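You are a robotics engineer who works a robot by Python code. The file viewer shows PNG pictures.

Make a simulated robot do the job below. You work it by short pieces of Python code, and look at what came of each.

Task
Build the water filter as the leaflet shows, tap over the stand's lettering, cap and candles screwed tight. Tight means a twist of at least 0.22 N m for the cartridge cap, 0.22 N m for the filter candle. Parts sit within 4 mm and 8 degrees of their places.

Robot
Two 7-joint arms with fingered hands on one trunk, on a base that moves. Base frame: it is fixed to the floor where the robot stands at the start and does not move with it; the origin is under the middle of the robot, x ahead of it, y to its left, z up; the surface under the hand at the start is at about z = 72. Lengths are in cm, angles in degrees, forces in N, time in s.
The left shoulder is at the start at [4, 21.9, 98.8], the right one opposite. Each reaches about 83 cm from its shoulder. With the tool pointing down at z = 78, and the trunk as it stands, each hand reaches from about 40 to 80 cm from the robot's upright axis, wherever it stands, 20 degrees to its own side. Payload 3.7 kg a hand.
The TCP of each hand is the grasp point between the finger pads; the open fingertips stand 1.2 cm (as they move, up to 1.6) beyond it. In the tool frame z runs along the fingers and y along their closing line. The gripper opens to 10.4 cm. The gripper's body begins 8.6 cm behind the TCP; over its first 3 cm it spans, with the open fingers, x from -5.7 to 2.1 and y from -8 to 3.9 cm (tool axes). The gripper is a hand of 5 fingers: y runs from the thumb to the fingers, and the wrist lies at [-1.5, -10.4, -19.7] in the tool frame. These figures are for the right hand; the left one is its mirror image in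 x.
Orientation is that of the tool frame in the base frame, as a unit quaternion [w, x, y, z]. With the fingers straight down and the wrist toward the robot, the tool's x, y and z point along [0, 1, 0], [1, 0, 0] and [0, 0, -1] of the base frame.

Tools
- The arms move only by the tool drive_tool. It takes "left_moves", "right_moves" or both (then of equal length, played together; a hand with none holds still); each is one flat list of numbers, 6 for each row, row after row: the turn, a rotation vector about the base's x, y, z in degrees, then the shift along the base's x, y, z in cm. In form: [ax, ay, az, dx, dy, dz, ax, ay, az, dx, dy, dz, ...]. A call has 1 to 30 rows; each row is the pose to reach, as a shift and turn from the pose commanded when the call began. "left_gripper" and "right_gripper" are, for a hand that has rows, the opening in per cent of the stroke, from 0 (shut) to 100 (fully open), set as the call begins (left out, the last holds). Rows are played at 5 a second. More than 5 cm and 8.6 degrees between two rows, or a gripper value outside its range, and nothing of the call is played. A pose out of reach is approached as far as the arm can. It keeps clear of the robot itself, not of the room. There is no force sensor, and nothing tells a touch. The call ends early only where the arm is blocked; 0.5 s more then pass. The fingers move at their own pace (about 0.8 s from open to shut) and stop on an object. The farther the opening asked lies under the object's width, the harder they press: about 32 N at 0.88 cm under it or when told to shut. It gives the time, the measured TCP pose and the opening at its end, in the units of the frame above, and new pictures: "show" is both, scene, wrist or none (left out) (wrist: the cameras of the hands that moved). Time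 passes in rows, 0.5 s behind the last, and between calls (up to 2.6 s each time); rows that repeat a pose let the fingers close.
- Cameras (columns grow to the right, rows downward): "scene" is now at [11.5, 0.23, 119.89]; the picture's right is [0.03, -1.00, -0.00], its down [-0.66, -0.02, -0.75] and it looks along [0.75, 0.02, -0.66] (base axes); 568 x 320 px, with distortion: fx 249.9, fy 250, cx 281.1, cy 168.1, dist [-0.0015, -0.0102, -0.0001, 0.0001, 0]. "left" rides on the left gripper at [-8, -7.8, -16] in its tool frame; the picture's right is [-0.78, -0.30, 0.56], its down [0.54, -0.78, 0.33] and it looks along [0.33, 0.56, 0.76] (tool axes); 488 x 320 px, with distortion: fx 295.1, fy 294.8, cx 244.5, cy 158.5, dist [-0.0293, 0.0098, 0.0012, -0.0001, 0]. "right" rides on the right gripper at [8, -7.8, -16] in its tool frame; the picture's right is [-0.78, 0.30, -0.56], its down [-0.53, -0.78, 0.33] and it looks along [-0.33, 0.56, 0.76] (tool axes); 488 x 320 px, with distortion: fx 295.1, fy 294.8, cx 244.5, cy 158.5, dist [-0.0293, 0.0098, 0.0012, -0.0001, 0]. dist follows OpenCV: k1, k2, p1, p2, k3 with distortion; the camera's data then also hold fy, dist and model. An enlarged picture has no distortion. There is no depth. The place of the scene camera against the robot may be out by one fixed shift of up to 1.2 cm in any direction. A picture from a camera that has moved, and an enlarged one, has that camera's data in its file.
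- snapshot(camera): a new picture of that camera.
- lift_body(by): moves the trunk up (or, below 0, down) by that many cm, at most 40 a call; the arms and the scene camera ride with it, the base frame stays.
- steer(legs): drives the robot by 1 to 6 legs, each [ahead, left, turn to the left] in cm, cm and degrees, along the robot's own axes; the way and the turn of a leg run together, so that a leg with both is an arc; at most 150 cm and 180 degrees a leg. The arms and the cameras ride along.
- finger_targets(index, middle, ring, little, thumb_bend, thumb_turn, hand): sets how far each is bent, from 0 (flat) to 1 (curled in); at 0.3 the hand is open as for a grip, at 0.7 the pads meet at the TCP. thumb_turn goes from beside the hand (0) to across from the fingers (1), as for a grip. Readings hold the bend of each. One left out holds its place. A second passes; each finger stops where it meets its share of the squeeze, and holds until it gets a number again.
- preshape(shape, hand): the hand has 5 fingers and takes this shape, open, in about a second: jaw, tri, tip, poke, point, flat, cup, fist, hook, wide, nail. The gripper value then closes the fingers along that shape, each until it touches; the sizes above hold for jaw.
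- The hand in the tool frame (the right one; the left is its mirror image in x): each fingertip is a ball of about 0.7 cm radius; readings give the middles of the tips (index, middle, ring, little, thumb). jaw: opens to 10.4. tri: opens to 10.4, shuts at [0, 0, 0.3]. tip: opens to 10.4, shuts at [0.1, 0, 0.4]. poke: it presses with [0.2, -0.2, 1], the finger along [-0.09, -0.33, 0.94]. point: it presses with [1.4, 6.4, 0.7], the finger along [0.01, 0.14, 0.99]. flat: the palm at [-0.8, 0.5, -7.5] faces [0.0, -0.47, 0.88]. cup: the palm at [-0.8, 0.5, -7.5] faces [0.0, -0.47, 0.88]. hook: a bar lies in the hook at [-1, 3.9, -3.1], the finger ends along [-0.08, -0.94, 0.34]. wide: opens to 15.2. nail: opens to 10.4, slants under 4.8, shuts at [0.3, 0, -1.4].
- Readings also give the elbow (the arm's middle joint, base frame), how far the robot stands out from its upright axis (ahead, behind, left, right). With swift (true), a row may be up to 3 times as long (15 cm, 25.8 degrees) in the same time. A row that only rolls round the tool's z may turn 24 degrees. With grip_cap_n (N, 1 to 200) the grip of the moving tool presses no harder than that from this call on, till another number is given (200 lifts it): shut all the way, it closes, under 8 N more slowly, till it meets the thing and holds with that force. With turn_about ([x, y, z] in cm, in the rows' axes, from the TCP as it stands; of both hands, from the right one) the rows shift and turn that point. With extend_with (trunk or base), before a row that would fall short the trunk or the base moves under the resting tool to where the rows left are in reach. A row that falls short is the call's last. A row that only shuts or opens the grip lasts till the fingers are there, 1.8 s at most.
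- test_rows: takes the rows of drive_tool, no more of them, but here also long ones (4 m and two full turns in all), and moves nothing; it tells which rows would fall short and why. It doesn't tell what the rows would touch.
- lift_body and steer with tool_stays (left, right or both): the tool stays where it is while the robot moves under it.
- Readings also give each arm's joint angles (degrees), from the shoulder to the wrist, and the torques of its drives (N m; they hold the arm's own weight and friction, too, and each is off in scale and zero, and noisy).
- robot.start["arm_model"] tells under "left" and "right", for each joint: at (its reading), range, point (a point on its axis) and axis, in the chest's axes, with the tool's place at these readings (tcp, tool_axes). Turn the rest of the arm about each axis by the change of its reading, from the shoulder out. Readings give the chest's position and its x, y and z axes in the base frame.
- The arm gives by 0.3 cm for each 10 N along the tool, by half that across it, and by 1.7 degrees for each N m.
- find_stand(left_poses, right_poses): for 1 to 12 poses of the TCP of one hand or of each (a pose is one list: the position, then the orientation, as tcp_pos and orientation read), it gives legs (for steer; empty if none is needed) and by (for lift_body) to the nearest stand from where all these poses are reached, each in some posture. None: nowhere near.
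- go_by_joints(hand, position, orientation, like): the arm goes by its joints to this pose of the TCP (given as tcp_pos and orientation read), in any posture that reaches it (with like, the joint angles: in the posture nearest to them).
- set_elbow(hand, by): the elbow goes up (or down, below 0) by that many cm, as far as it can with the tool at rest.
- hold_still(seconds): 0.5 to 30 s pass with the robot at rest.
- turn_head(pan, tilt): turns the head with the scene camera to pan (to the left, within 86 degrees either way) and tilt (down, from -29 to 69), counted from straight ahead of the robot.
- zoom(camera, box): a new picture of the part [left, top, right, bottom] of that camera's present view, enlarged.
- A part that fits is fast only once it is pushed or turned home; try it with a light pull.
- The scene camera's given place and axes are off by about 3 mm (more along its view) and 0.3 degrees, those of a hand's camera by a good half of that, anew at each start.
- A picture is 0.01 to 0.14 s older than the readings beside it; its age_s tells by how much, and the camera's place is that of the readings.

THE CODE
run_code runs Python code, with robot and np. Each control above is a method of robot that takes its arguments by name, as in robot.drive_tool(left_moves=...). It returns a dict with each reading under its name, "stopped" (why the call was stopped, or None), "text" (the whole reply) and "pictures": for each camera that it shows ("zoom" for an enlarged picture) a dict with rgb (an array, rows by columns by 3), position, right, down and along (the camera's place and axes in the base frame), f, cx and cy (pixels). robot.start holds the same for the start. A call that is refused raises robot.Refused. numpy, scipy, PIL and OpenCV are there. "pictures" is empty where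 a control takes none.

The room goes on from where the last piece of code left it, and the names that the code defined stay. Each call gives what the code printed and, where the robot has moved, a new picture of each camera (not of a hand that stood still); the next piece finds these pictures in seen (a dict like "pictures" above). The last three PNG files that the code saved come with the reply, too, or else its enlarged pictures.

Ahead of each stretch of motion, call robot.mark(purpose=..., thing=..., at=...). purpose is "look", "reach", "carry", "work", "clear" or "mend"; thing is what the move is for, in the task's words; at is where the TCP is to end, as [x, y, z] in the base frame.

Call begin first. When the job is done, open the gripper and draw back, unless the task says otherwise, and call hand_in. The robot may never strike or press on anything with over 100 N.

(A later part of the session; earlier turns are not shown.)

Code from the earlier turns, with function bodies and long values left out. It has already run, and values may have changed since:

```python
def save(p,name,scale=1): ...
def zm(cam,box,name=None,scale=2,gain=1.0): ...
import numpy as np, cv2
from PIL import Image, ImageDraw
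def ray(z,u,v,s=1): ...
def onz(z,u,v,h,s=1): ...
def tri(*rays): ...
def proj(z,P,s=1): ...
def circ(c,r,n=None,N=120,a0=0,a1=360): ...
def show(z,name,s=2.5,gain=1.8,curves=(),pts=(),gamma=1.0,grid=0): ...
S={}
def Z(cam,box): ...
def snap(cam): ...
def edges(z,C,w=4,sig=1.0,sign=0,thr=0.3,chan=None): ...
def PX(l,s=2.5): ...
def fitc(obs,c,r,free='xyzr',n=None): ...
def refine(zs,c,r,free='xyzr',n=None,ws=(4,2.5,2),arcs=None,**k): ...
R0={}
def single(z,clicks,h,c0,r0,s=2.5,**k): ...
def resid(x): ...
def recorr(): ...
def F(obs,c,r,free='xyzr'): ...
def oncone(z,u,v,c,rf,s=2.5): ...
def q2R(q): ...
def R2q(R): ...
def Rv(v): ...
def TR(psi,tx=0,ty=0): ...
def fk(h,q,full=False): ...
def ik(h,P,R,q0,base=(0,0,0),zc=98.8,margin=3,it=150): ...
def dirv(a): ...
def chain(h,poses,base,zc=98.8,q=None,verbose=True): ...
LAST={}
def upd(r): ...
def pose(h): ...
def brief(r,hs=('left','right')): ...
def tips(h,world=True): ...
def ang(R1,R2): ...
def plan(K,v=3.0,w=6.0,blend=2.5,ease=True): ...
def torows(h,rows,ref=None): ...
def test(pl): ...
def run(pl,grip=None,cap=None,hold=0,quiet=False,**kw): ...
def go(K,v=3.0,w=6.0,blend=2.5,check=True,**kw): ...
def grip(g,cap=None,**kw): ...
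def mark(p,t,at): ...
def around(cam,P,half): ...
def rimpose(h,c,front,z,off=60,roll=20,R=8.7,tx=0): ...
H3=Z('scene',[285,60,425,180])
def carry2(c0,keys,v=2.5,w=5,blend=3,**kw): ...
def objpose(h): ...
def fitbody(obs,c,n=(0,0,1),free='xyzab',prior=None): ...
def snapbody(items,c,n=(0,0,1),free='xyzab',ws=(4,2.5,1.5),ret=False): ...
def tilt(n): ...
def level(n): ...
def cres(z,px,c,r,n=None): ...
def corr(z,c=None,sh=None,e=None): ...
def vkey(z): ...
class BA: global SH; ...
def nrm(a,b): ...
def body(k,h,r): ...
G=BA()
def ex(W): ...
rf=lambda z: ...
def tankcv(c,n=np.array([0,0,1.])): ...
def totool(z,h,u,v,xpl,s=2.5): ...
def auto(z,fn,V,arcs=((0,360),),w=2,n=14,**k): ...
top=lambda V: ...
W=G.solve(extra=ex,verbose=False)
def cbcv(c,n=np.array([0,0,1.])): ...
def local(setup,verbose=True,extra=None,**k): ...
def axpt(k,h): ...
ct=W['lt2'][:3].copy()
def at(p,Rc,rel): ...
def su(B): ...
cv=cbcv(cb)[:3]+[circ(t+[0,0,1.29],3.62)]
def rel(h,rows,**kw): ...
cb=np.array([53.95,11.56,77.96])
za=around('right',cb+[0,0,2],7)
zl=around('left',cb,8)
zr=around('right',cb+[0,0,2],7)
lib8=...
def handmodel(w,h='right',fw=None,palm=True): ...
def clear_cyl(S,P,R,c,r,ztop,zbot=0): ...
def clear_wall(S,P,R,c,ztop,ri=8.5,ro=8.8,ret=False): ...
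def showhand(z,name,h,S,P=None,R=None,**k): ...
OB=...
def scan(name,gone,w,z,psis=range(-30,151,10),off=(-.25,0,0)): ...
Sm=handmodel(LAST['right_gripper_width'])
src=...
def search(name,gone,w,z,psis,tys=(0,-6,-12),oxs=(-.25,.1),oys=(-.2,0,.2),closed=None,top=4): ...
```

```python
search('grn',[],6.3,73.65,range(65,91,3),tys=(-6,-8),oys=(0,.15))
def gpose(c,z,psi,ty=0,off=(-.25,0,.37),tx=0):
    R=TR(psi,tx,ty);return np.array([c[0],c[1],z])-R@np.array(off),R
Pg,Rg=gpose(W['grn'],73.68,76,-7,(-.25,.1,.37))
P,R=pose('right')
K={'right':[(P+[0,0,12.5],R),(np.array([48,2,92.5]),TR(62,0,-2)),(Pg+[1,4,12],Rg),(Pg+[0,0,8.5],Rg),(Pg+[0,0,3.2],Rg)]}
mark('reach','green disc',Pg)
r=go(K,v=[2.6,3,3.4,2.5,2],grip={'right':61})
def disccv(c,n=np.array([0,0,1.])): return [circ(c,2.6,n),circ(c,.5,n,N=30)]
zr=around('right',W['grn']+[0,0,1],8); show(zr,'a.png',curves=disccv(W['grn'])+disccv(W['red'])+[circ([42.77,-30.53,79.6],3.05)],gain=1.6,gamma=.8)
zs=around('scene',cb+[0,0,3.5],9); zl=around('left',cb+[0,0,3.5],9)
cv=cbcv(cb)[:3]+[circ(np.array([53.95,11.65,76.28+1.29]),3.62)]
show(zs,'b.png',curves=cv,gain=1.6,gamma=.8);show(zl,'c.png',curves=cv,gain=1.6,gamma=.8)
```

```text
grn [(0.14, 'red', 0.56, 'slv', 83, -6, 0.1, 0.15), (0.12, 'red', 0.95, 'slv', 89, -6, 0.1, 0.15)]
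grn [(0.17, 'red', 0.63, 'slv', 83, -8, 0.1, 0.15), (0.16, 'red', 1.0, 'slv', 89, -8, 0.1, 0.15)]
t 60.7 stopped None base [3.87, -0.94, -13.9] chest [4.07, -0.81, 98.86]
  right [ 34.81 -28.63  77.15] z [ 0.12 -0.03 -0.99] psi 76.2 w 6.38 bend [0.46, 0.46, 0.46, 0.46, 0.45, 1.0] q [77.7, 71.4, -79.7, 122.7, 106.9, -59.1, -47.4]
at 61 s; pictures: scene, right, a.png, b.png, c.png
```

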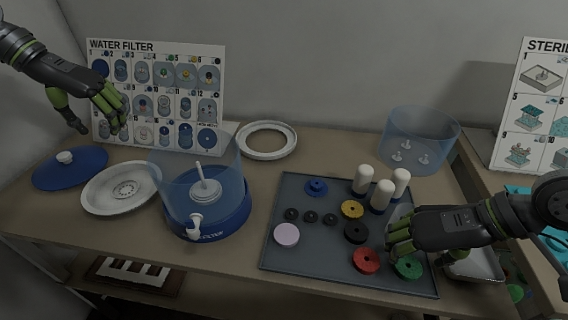

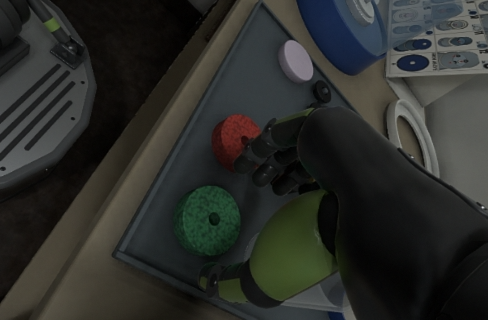

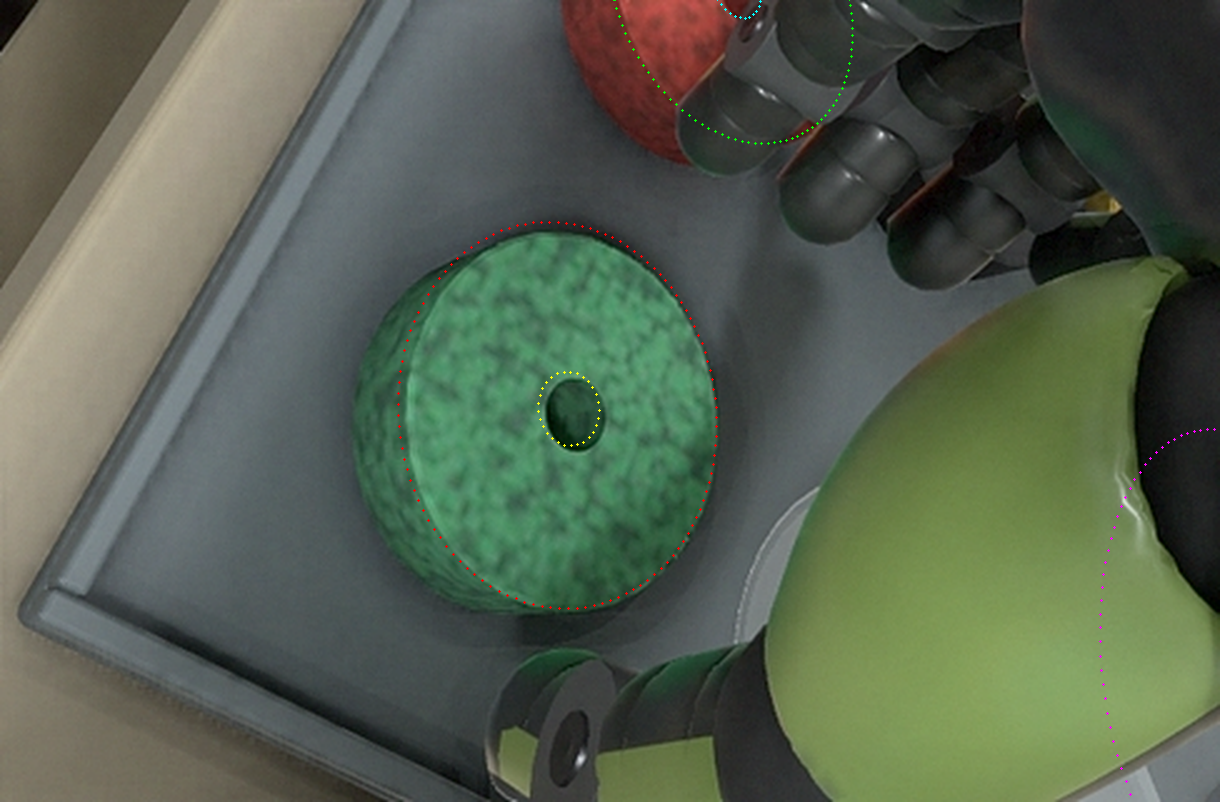

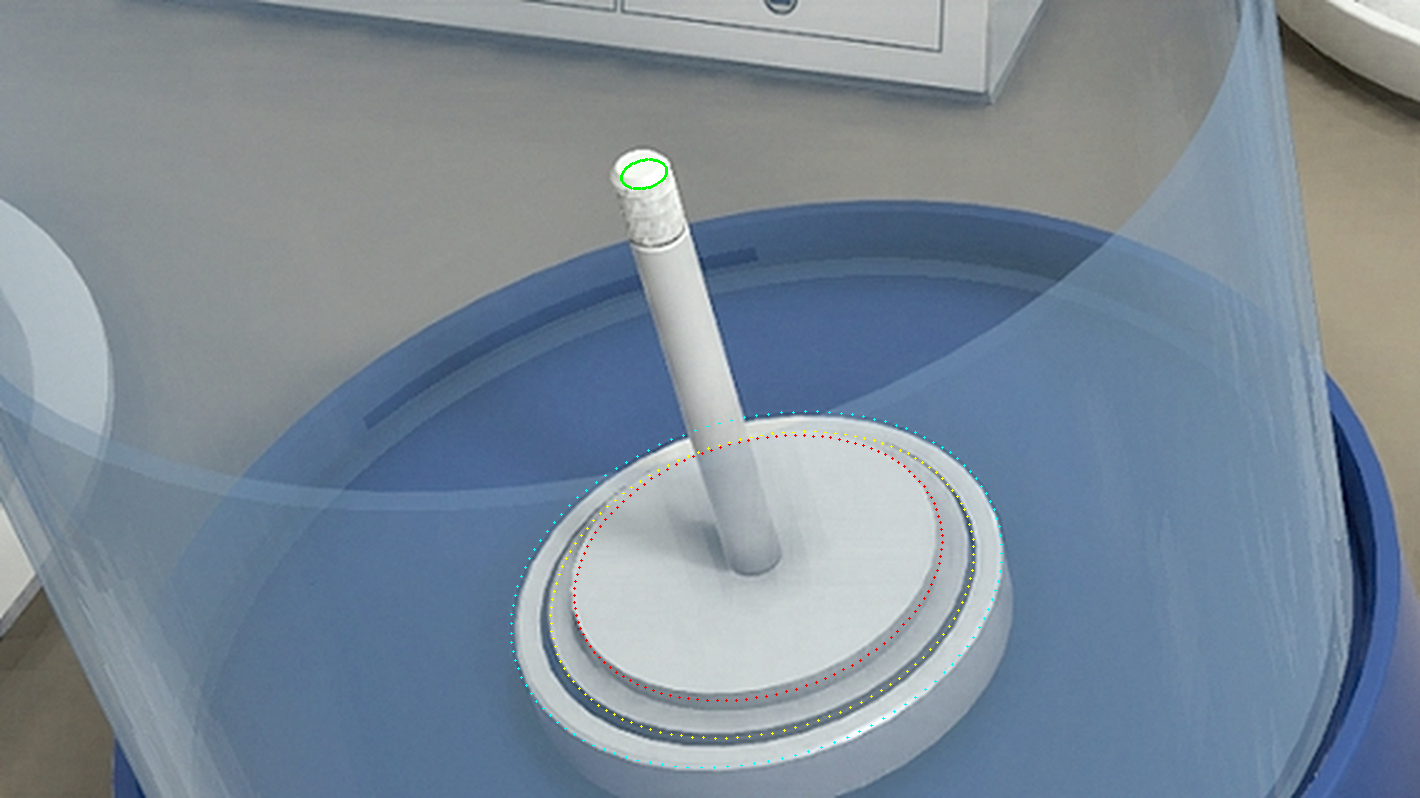

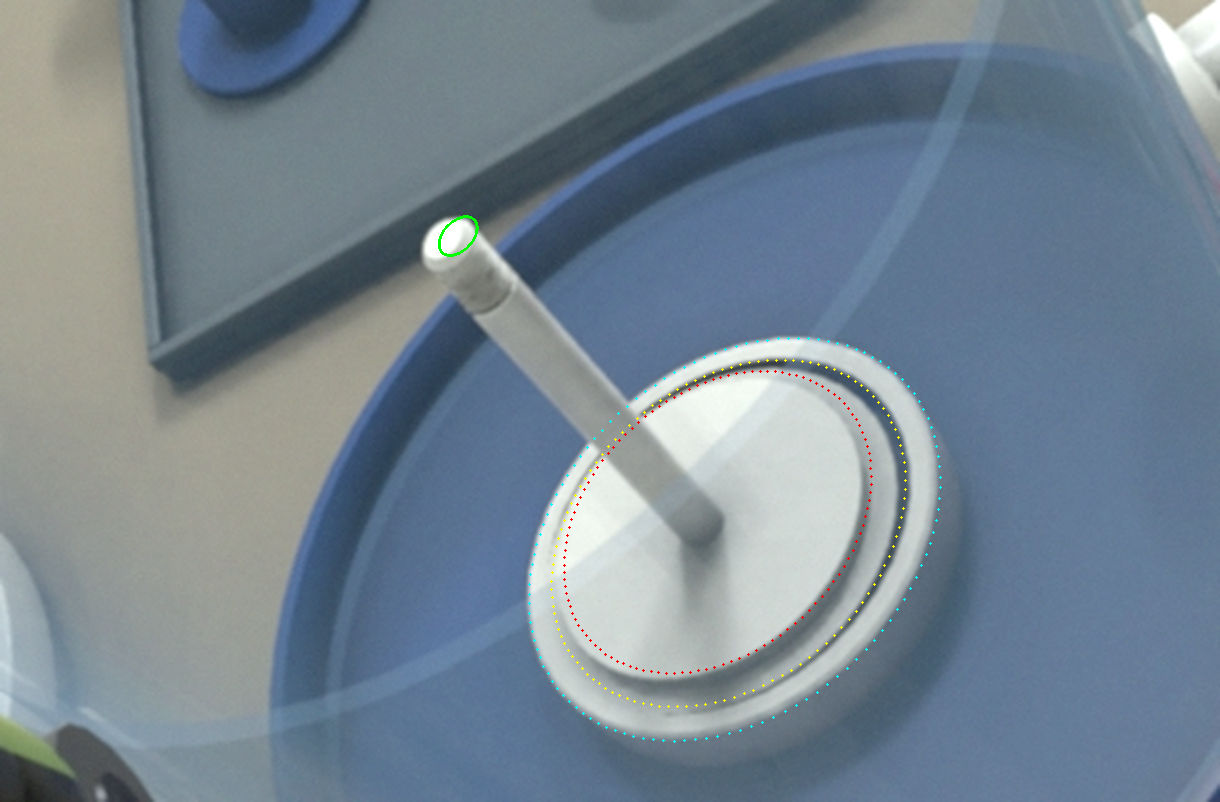

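```python
G.var('cb1',[54.05,11.62,77.95]);G.var('d_r',2.58);G.var('d_h',-1.5)
top1=lambda V:V['cb1']+[0,0,V['cb_hs'][0]]
G.pt(zs,(641,165),top1);G.pt(zl,(449,240),top1)
G.ci(zs,[(572,590),(610,500),(800,430),(900,460),(938,535),(880,635),(730,693),(620,668)],body('cb1',0,'cb_r'),name='cb1')
G.ci(zl,[(557,570),(600,460),(760,377),(840,410),(863,485),(800,612),(670,680),(585,650)],body('cb1',0,'cb_r'),name='cb1')
G.ci(zs,[(514,630),(570,505),(810,415),(950,455),(1003,560),(920,695),(720,770),(570,725)],body('lt2','th','tr'),name='ring4')
G.ci(zl,[(528,590),(570,465),(790,337),(900,375),(940,480),(870,645),(680,740),(570,698)],body('lt2','th','tr'),name='ring4')
G.pt(zr,(576,415),'grn');G.ci(zr,[(406,410),(445,290),(555,231),(670,290),(716,420),(680,550),(570,607),(455,550)],body('grn',0,'d_r'),name='grn')
G.ci(zr,[(354,420),(380,322),(390,540),(480,608)],body('grn','d_h','d_r'),name='grnb')
G.ci(S['t1'],[(1038,100),(1080,42),(1140,28),(1270,70),(1334,175),(1290,235),(1220,251),(1090,200)],body('yel',0,'d_r'),name='yel')
G.ci(R0['a'],[(680,680),(730,580),(820,549),(920,590),(950,670),(900,765),(800,795),(710,760)],body('yel',0,'d_r'),name='yel')
G.ci(S['t1'],[(1023,160),(1060,235),(1120,278),(1290,270)],body('yel','d_h','d_r'),name='yelb')
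W=G.solve(extra=ex,verbose=False)
for k in('lt2','cb1','cb_hs','d_r','d_h','grn','red','blk','yel','mscene','mleft','mright','sh'):print(k,W[k],G.sd[k])
g=fitc([(corr(zr),PX([(406,410),(445,290),(555,231),(670,290),(716,420),(680,550),(570,607),(455,550)]))],W['grn'],W['d_r'][0],'xyz');print(g)
Pg,Rg=gpose(g[0],g[0][2]-0.43,76,-7,(-.25,.1,.37));print(Pg)
r=go({'right':[(Pg,Rg)]},v=1.2,blend=2)
print(tips('right'))
zr=around('right',W['grn']+[0,0,1],8); show(zr,'a.png',curves=disccv(W['grn'])+disccv(W['red']),gain=1.6,gamma=.8)
zs=around('scene',W['grn']+[0,0,2],10); show(zs,'b.png',curves=disccv(W['grn'])+disccv(W['red']),gain=1.6,gamma=.8)
```

```text
lt2 [53.94 11.66 76.32 -0.26  0.12] [0.05 0.05 0.09 0.09 0.08]
cb1 [54.07 11.66 78.06] [0.05 0.05 0.08]
cb_hs [7.83] [0.02]
d_r [2.56] [0.01]
d_h [-1.41] [0.03]
grn [ 35.23 -28.42  74.06] [0.05 0.05 0.1 ]
red [ 37.03 -20.92  74.08] [0.05 0.05 0.1 ]
blk [ 43.43 -20.88  74.08] [0.06 0.05 0.1 ]
yel [ 49.17 -21.55  74.09] [0.06 0.05 0.1 ]
mscene [ 0.22  0.22 -0.07  0.2   0.15 -0.15] [0.17 0.12 0.16 0.06 0.07 0.06]
mleft [ 0.15 -0.12  0.22  0.06  0.18  0.  ] [0.07 0.07 0.08 0.08 0.07 0.08]
mright [ 0.19 -0.07  0.12  0.   -0.12  0.07] [0.06 0.05 0.08 0.07 0.06 0.06]
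sh [-0.13 -0.34 -0.07] [0.14 0.18 0.18]
(array([ 35.34, -28.38,  73.94]), np.float64(2.5604387286660244), array([0., 0., 1.]), 0.3102074570315211)
[ 35.03 -28.41  73.85]
t 62.0 stopped None base [3.87, -0.94, -13.9] chest [4.01, -0.82, 98.86]
  right [ 35.   -28.3   74.04] z [ 0.12 -0.02 -0.99] psi 76.2 w 6.37 bend [0.46, 0.46, 0.46, 0.46, 0.45, 1.0] q [76.1, 70.9, -84.6, 121.9, 104.4, -53.8, -49.6]
[[ 35.29 -24.34  73.61]
 [ 36.94 -24.82  73.8 ]
 [ 38.6  -25.15  74.4 ]
 [ 39.88 -25.34  75.81]
 [ 34.07 -32.07  73.64]]
at 62 s; pictures: scene, right, a.png, b.png
```

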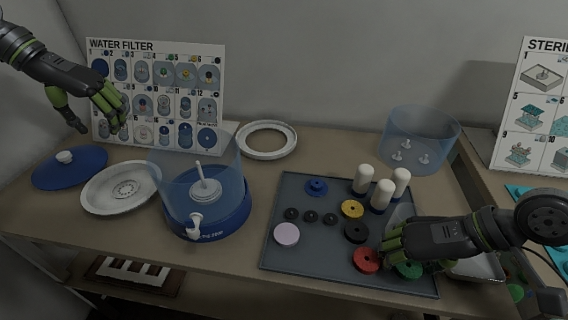

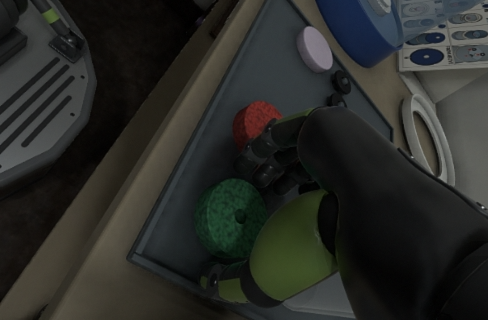

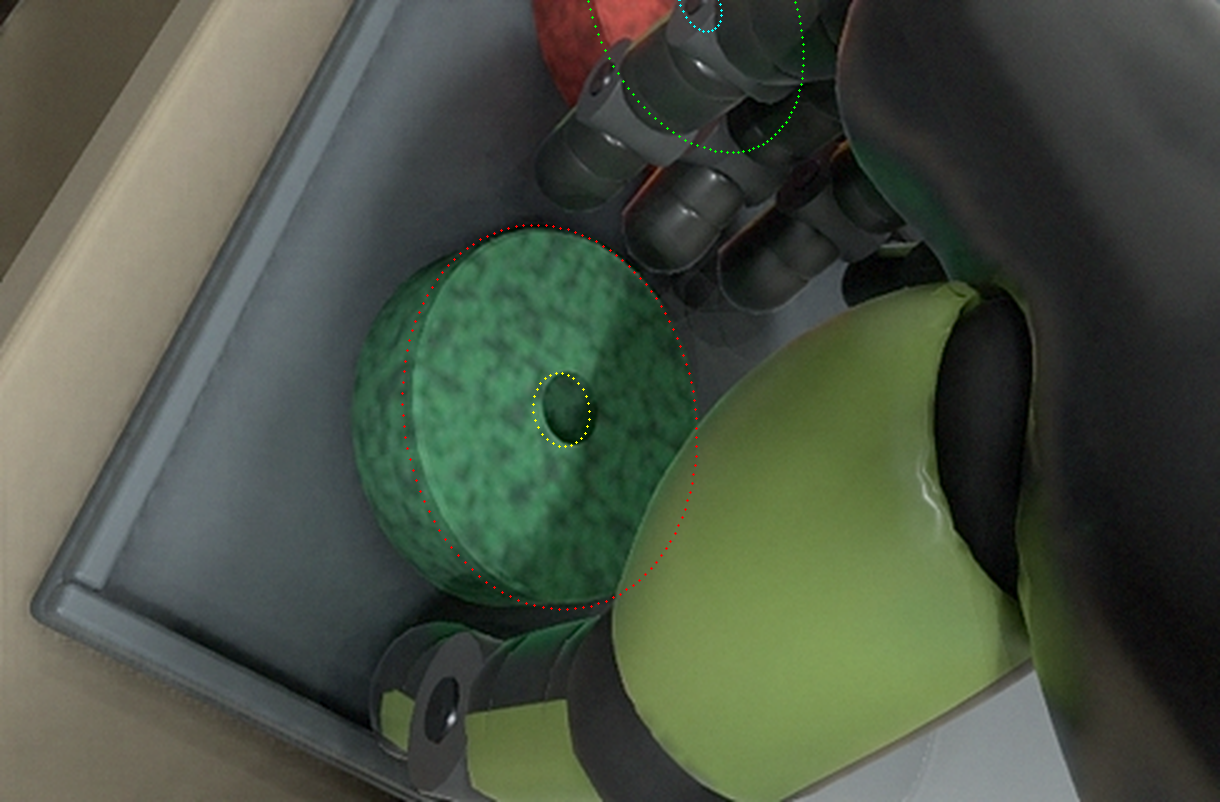

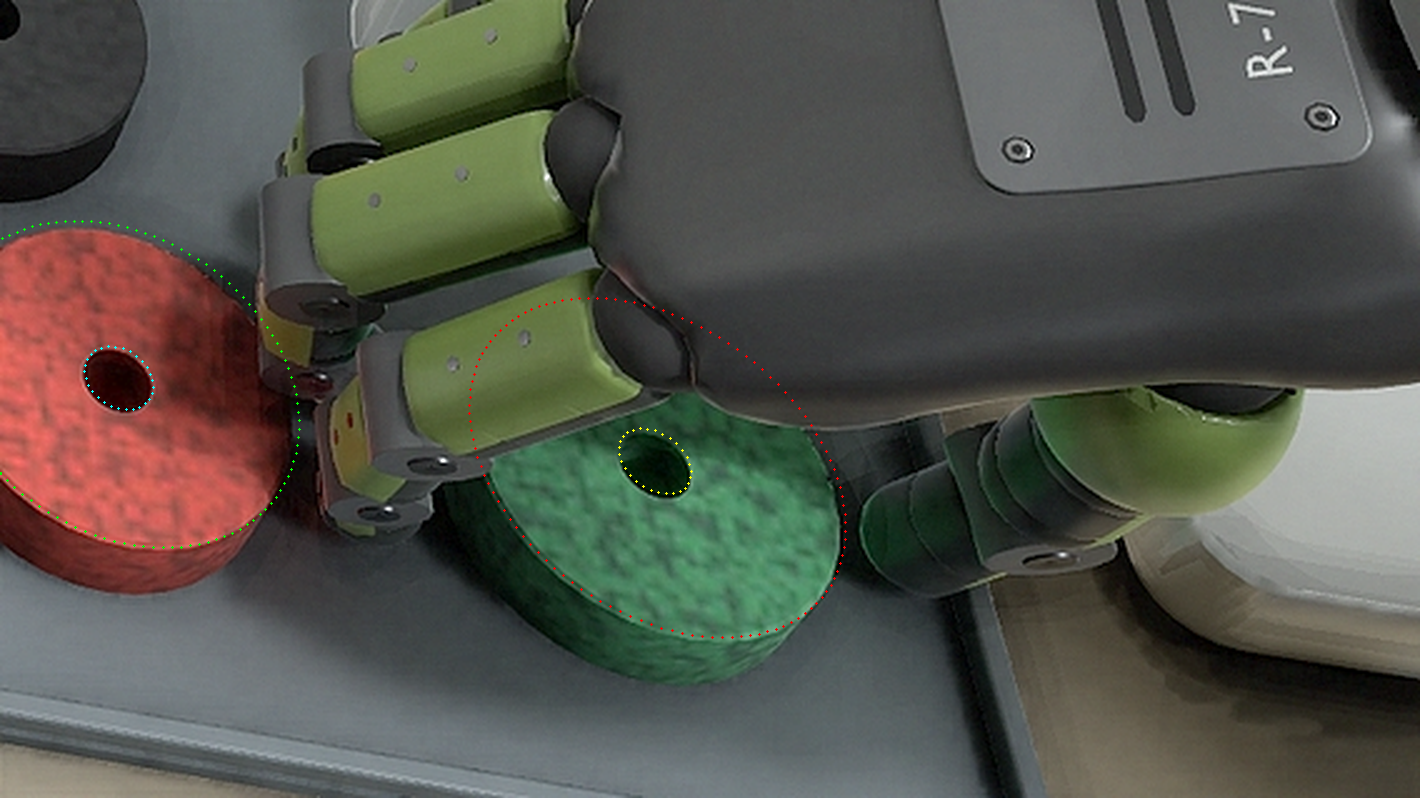

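```python
mark('reach','green disc',pose('right')[0])
grip({'right':35},cap=12); print(LAST['right_fingertips'])
P,R=pose('right'); d_rel=R.T@(W['grn']-P); d_n=R.T@np.array([0,0,1.])
mark('carry','green disc',P+[0,1,9])
r=go({'right':[(P+[0,0,2],R),(P+[-.3,1,9],R)]},v=[1.2,2.5]);print(LAST['right_fingertips'])
P,R=pose('right'); c=P+R@d_rel
def disccv(c,n=np.array([0,0,1.])): return [circ(c,2.56,n),circ(c,.48,n,N=30),circ(c-1.42*n,2.56,n,N=60,a0=110,a1=260)]
zr=around('right',c,6); show(zr,'a.png',curves=disccv(c,R@d_n),gain=1.6,gamma=.8)
zs=around('scene',c,8); show(zs,'b.png',curves=disccv(c,R@d_n),gain=1.6,gamma=.8)
```

```text
t 63.3 stopped None base [3.87, -0.94, -13.9] chest [4.0, -0.83, 98.86]
  right [ 34.98 -28.31  74.02] z [ 0.12 -0.03 -0.99] psi 76.2 w 4.18 bend [0.54, 0.54, 0.59, 0.59, 0.55, 1.0] q [76.1, 71.0, -84.6, 121.9, 104.4, -53.8, -49.7]
[[0.58, 2.73, 0.48], [-1.11, 2.78, 0.37], [-2.84, 2.15, -0.03], [-4.31, 2.36, -1.14], [0.05, -2.95, 0.29]]
t 65.1 stopped None base [3.87, -0.93, -13.9] chest [4.0, -0.83, 98.86]
  right [ 34.71 -27.47  83.  ] z [ 0.12 -0.02 -0.99] psi 76.2 w 4.17 bend [0.54, 0.54, 0.59, 0.59, 0.55, 1.0] q [85.2, 69.9, -76.2, 123.7, 111.8, -64.9, -41.4]
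[[0.58, 2.73, 0.48], [-1.11, 2.78, 0.37], [-2.8, 2.09, 0.01], [-4.09, 2.26, -1.2], [0.05, -2.95, 0.29]]
at 65 s; pictures: scene, right, a.png, b.png
```

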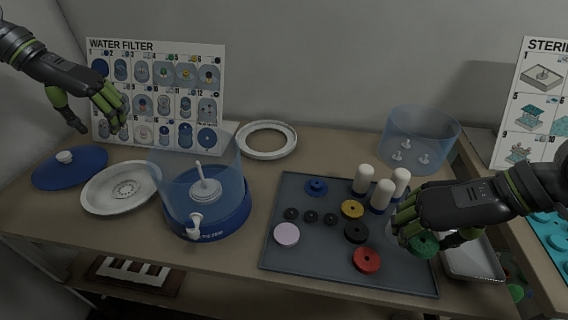

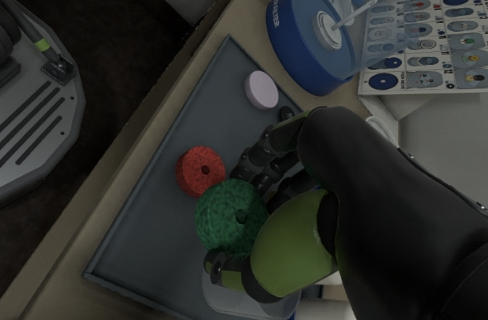

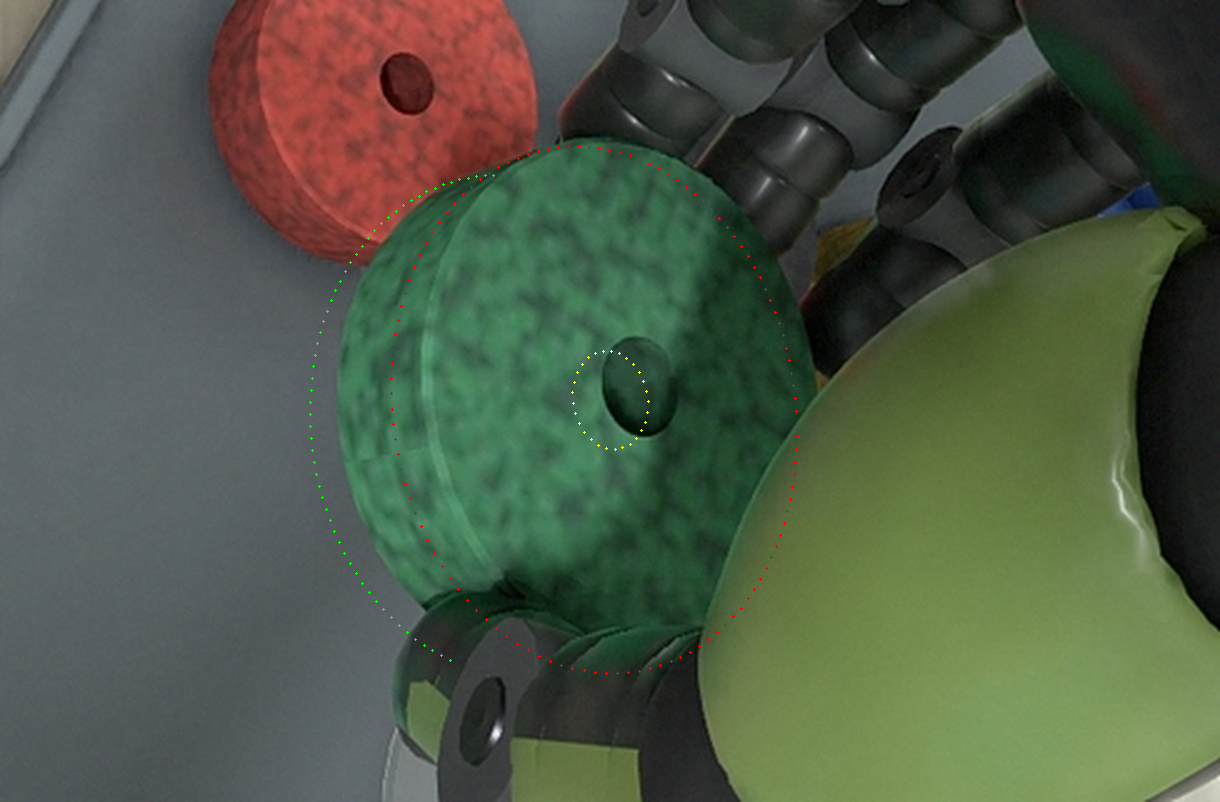

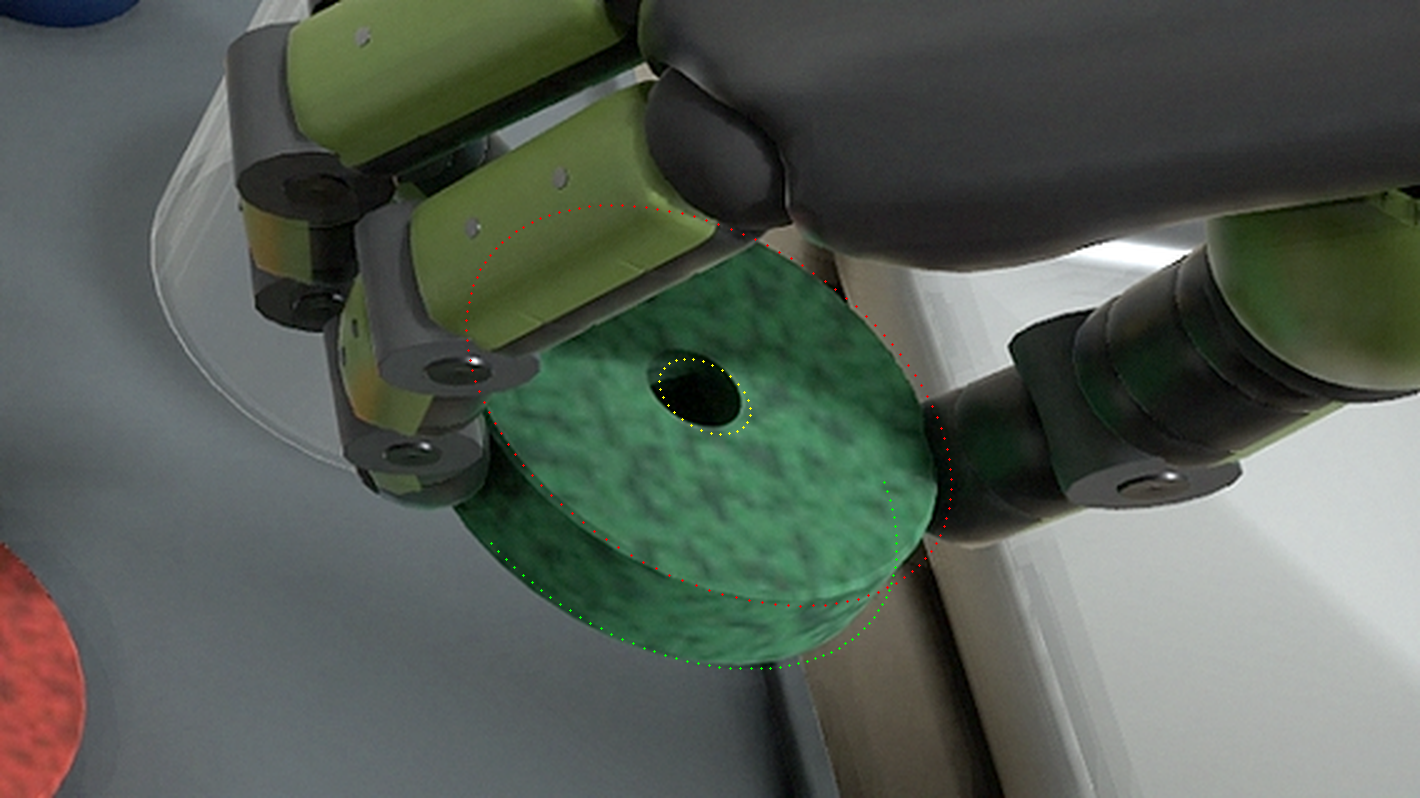

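```python
def su(B):
    B.var('b',list(c)+[0,0])
    B.ci(zr,[(423,390),(440,265),(495,178),(590,138),(700,172),(785,275),(815,375),(450,505),(490,572)],body('b',0,2.56))
    B.ci(zr,[(338,390),(365,270),(360,505),(420,603)],body('b',-1.41,2.56))
    B.pt(zr,(640,386),axpt('b',0));B.pt(zs,(695,388),axpt('b',0))
    B.ci(zs,[(490,415),(560,505),(680,577),(800,598),(900,565),(936,480),(890,350),(790,256)],body('b',0,2.56))
    B.ci(zs,[(470,522),(580,615),(750,664),(850,632)],body('b',-1.41,2.56))
B,Wl=local(su)
def inhand(b,h='right'):
    P,R=pose(h);n=nrm(*b[3:5]);print('in tool',R.T@(b[:3]-P),R.T@n);return R.T@(b[:3]-P),R.T@n
d_rel,d_n=inhand(Wl['b'])
stem=W['cb1']+[0,0,7.83]
def upright(psi,n_tool,h='right'):
    R=TR(psi);R=level(R@n_tool)@R;return R
Rc=upright(60,d_n);print(Rc[:,2])
K=[at([42,-12,92.5],upright(68,d_n),d_rel),at([48,2,93.5],Rc,d_rel),at([stem[0],stem[1],93.5],Rc,d_rel),at([stem[0],stem[1],91],Rc,d_rel),at([stem[0],stem[1],88.6],Rc,d_rel)]
mark('carry','green disc',K[-1][0]-[0,0,9])
r=go({'right':K},v=[3.2,3.2,2.6,1.8,1.2])
def look_insert(rel_,n_,cvf,half=6):
    global zr,zs,zl,c,nn
    P,R=pose('right'); c=P+R@rel_; nn=R@n_; print('held at',c,tilt(nn))
    zr=around('right',c-[0,0,2],half+1);zs=around('scene',c-[0,0,3],half+3);zl=around('left',c-[0,0,3],half+3)
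    cv=cvf(c,nn)+[circ(stem,.3,N=30),circ(W['cb1'],2.7),circ(W['cb1'],.39,N=20)]
    show(zr,'a.png',curves=cv,gain=1.6,gamma=.8);show(zs,'b.png',curves=cv,gain=1.6,gamma=.8);show(zl,'c.png',curves=cv,gain=1.6,gamma=.8)
look_insert(d_rel,d_n,disccv)
```

```text
cost 18.2 n 41
  b [ 35.12 -27.42  83.14   0.43   0.15] +- [0.05 0.05 0.06 0.31 0.33]
  worst [('scene', '<function body', 1.3), ('right', '<function axpt', 0.9), ('scene', '<function body', 0.8), ('scene', '<function axpt', 0.5), ('right', '<function body', 0.5)]
in tool [-0.4   0.15 -0.09] [-0.13  0.01 -0.99]
[ 0.12 -0.06 -0.99]
t 70.4 stopped None base [3.87, -0.94, -13.9] chest [4.1, -0.8, 98.65]
  right [53.71 11.83 88.45] z [ 0.12 -0.05 -0.99] psi 60.1 w 4.14 bend [0.54, 0.54, 0.59, 0.59, 0.55, 1.0] q [104.3, -10.5, -89.7, 68.4, 93.0, -56.1, 5.9]
held at [54.12 11.76 88.59] [ 0.27 -0.14]
at 70 s; pictures: scene, right, a.png, b.png, c.png
```

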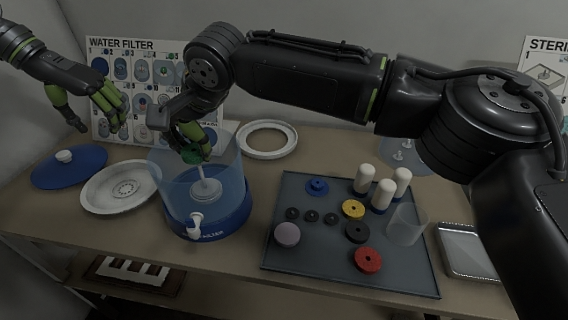

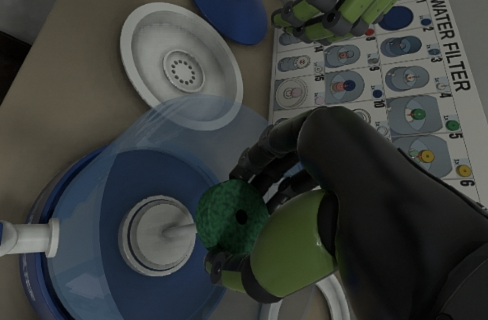

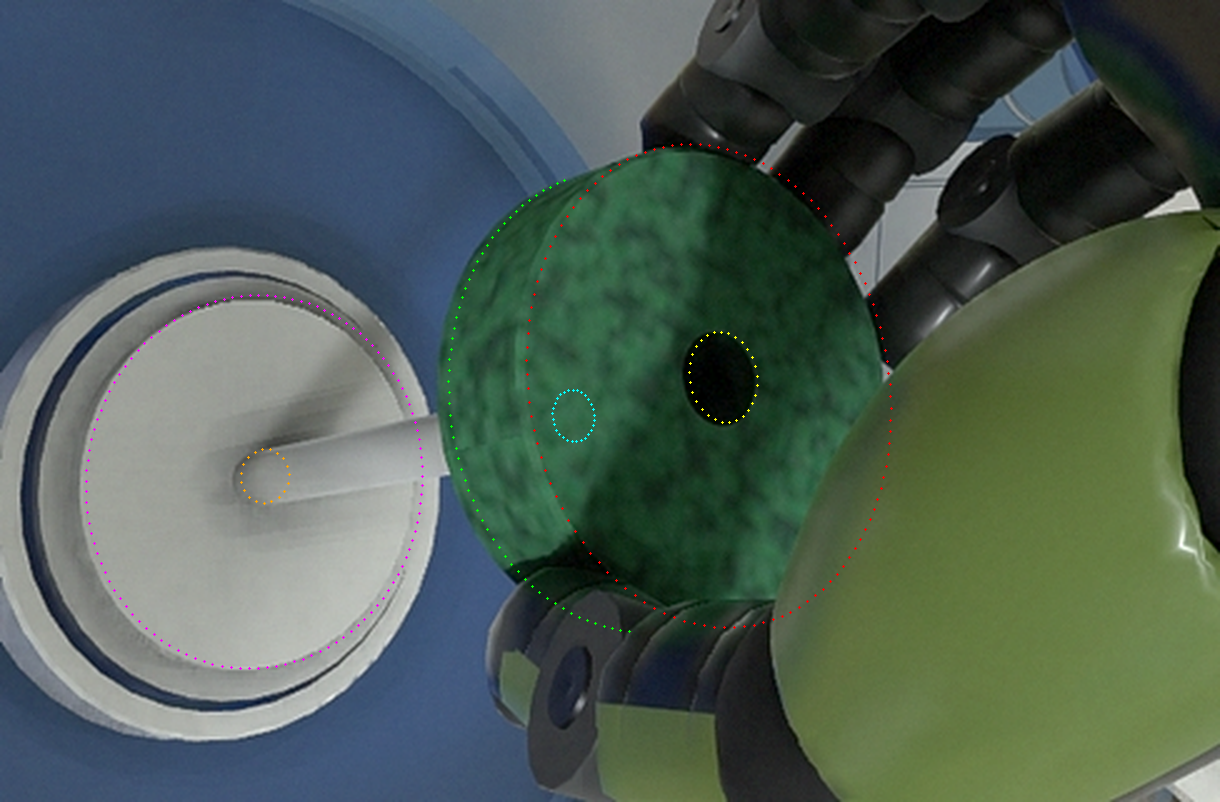

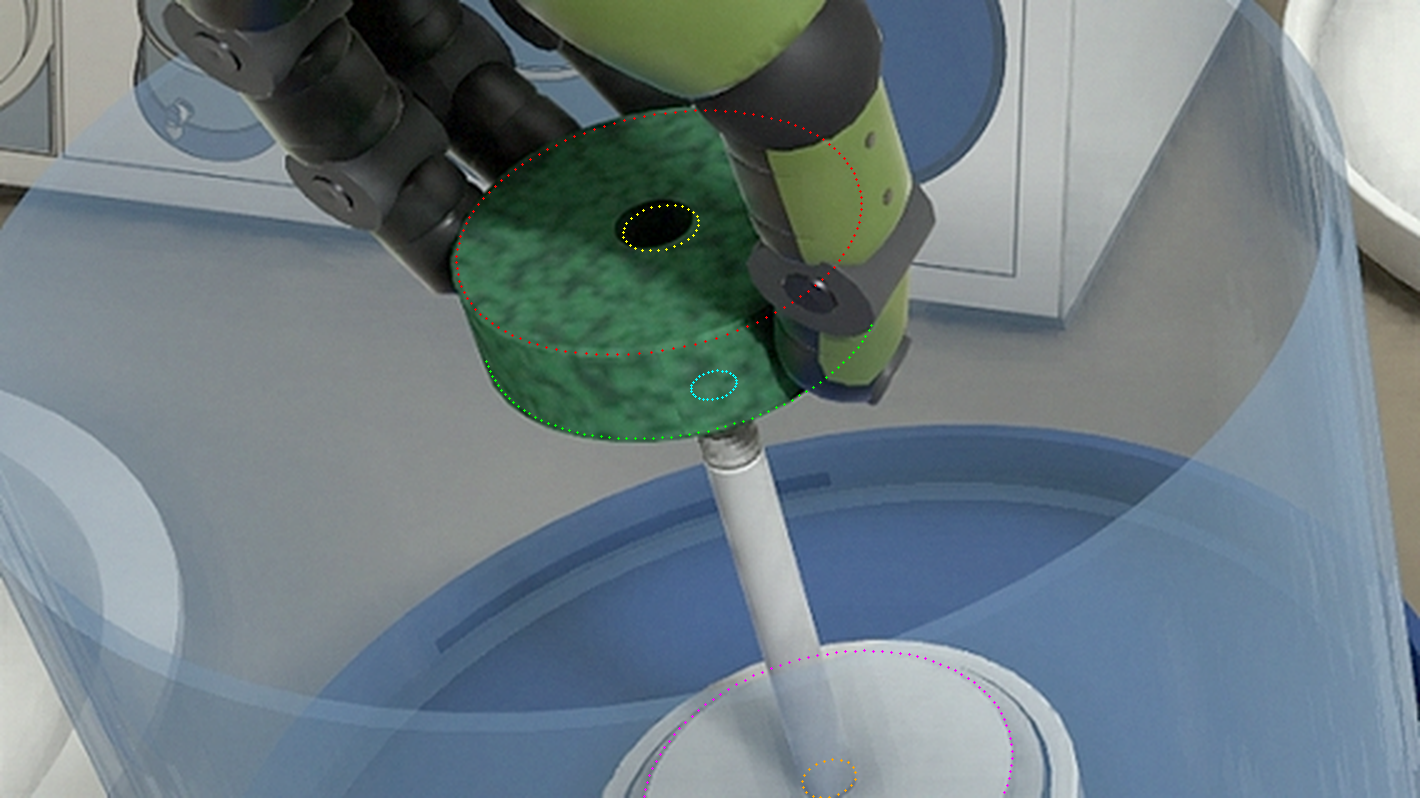

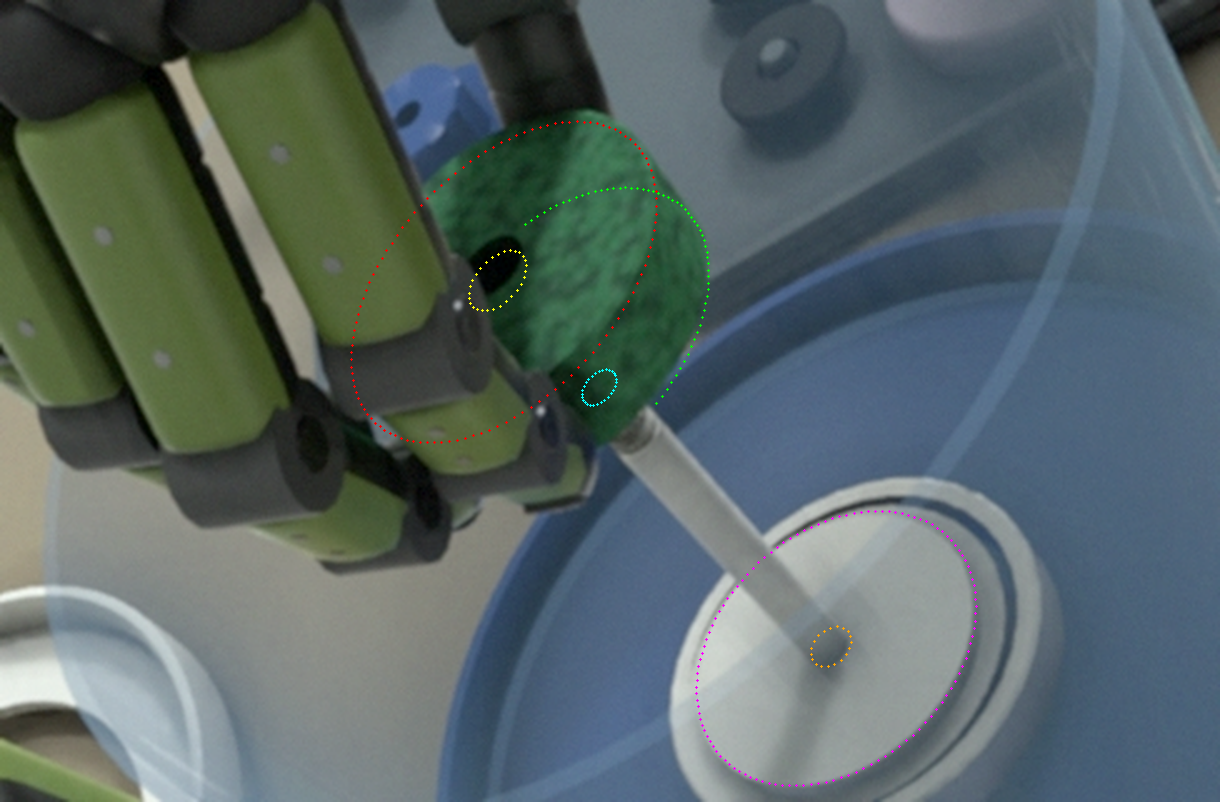

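```python
def ln(B,z,q,k,h0):
    nm='h%d'%len(B.V);B.var(nm,h0);B.pt(z,q,lambda V:V[k][:3]+np.array([0,0,V[nm][0]]))
def su(B):
    B.var('b',list(c)+[0,0]);B.var('s',W['cb1'],[.3,.3,.1])
    B.ci(zr,[(516,370),(535,250),(585,180),(680,148),(770,180),(845,255),(880,350),(535,470),(570,530)],body('b',0,2.56))
    B.ci(zr,[(439,380),(468,255),(462,500),(510,575)],body('b',-1.41,2.56))
    B.pt(zr,(720,378),axpt('b',0));B.pt(zs,(654,224),axpt('b',0));B.pt(zl,(494,266),axpt('b',0),sig=1.2)
    B.ci(zs,[(451,260),(490,325),(600,351),(720,332),(500,183),(600,123),(690,107)],body('b',0,2.56))
    B.ci(zs,[(492,385),(540,427),(630,443),(760,413)],body('b',-1.41,2.56))
    B.ci(zl,[(430,185),(500,130),(580,110),(635,140),(650,200),(620,290),(570,358)],body('b',0,2.56))
    B.ci(zl,[(700,225),(708,275),(690,345),(650,405)],body('b',-1.41,2.56))
    B.ci(zr,[(80,480),(125,360),(250,298),(370,345),(422,470),(380,610),(250,668),(125,610)],body('s',0,2.7))
    B.ci(zs,[(650,780),(720,700),(870,652),(980,678),(1012,750)],body('s',0,2.7))
    B.ci(zl,[(697,690),(735,585),(880,513),(950,542),(974,610),(920,722),(795,785),(720,755)],body('s',0,2.7))
    ln(B,zs,(737,470),'s',6.5);ln(B,zl,(645,445),'s',6.3);ln(B,zr,(435,444),'s',4.5)
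B,Wl=local(su)
d_rel,d_n=inhand(Wl['b']);print('offset',Wl['b'][:2]-1.41*nrm(*Wl['b'][3:])[:2]-Wl['s'][:2])
```

```text
cost 72.3 n 89
  b [53.97 11.74 88.71  0.45  0.39] +- [0.04 0.04 0.04 0.26 0.33]
  s [54.05 11.63 78.06] +- [0.05 0.04 0.05]
  h2 [6.29] +- [0.03]
  h3 [6.34] +- [0.04]
  h4 [4.87] +- [0.04]
  worst [('left', '<function body', 1.6), ('scene', '<function body', 1.5), ('scene', '<function body', 1.5), ('right', '<function body', 1.4), ('left', '<function axpt', 1.3)]
in tool [-0.3   0.06 -0.23] [-0.13  0.02 -0.99]
offset [-0.09  0.1 ]
at 70 s; pictures: none, as the robot has not moved
```

```python
s_=Wl['s'].copy(); Rc=pose('right')[1]
r=go({'right':[at([s_[0],s_[1],87.7],Rc,d_rel),at([s_[0],s_[1],85.9],Rc,d_rel)]},v=[.5,.6],blend=1.5);print(LAST['right_fingertips'],LAST['right_joint torques'])
look_insert(d_rel,d_n,disccv)
```

```text
t 72.1 stopped None base [3.87, -0.94, -13.9] chest [4.1, -0.8, 98.65]
  right [53.82 11.66 85.56] z [ 0.12 -0.05 -0.99] psi 60.1 w 4.14 bend [0.54, 0.54, 0.59, 0.59, 0.55, 1.0] q [101.5, -10.1, -91.6, 69.9, 90.2, -53.7, 7.2]
[[0.58, 2.73, 0.48], [-1.11, 2.78, 0.37], [-2.8, 2.09, 0.01], [-4.09, 2.26, -1.2], [0.05, -2.95, 0.29]] [15.18, 1.96, 6.77, -1.22, -0.13, 0.89, 0.0]
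held at [54.08 11.57 85.82] [0.45 0.39]
at 72 s; pictures: scene, right, a.png, b.png, c.png
```

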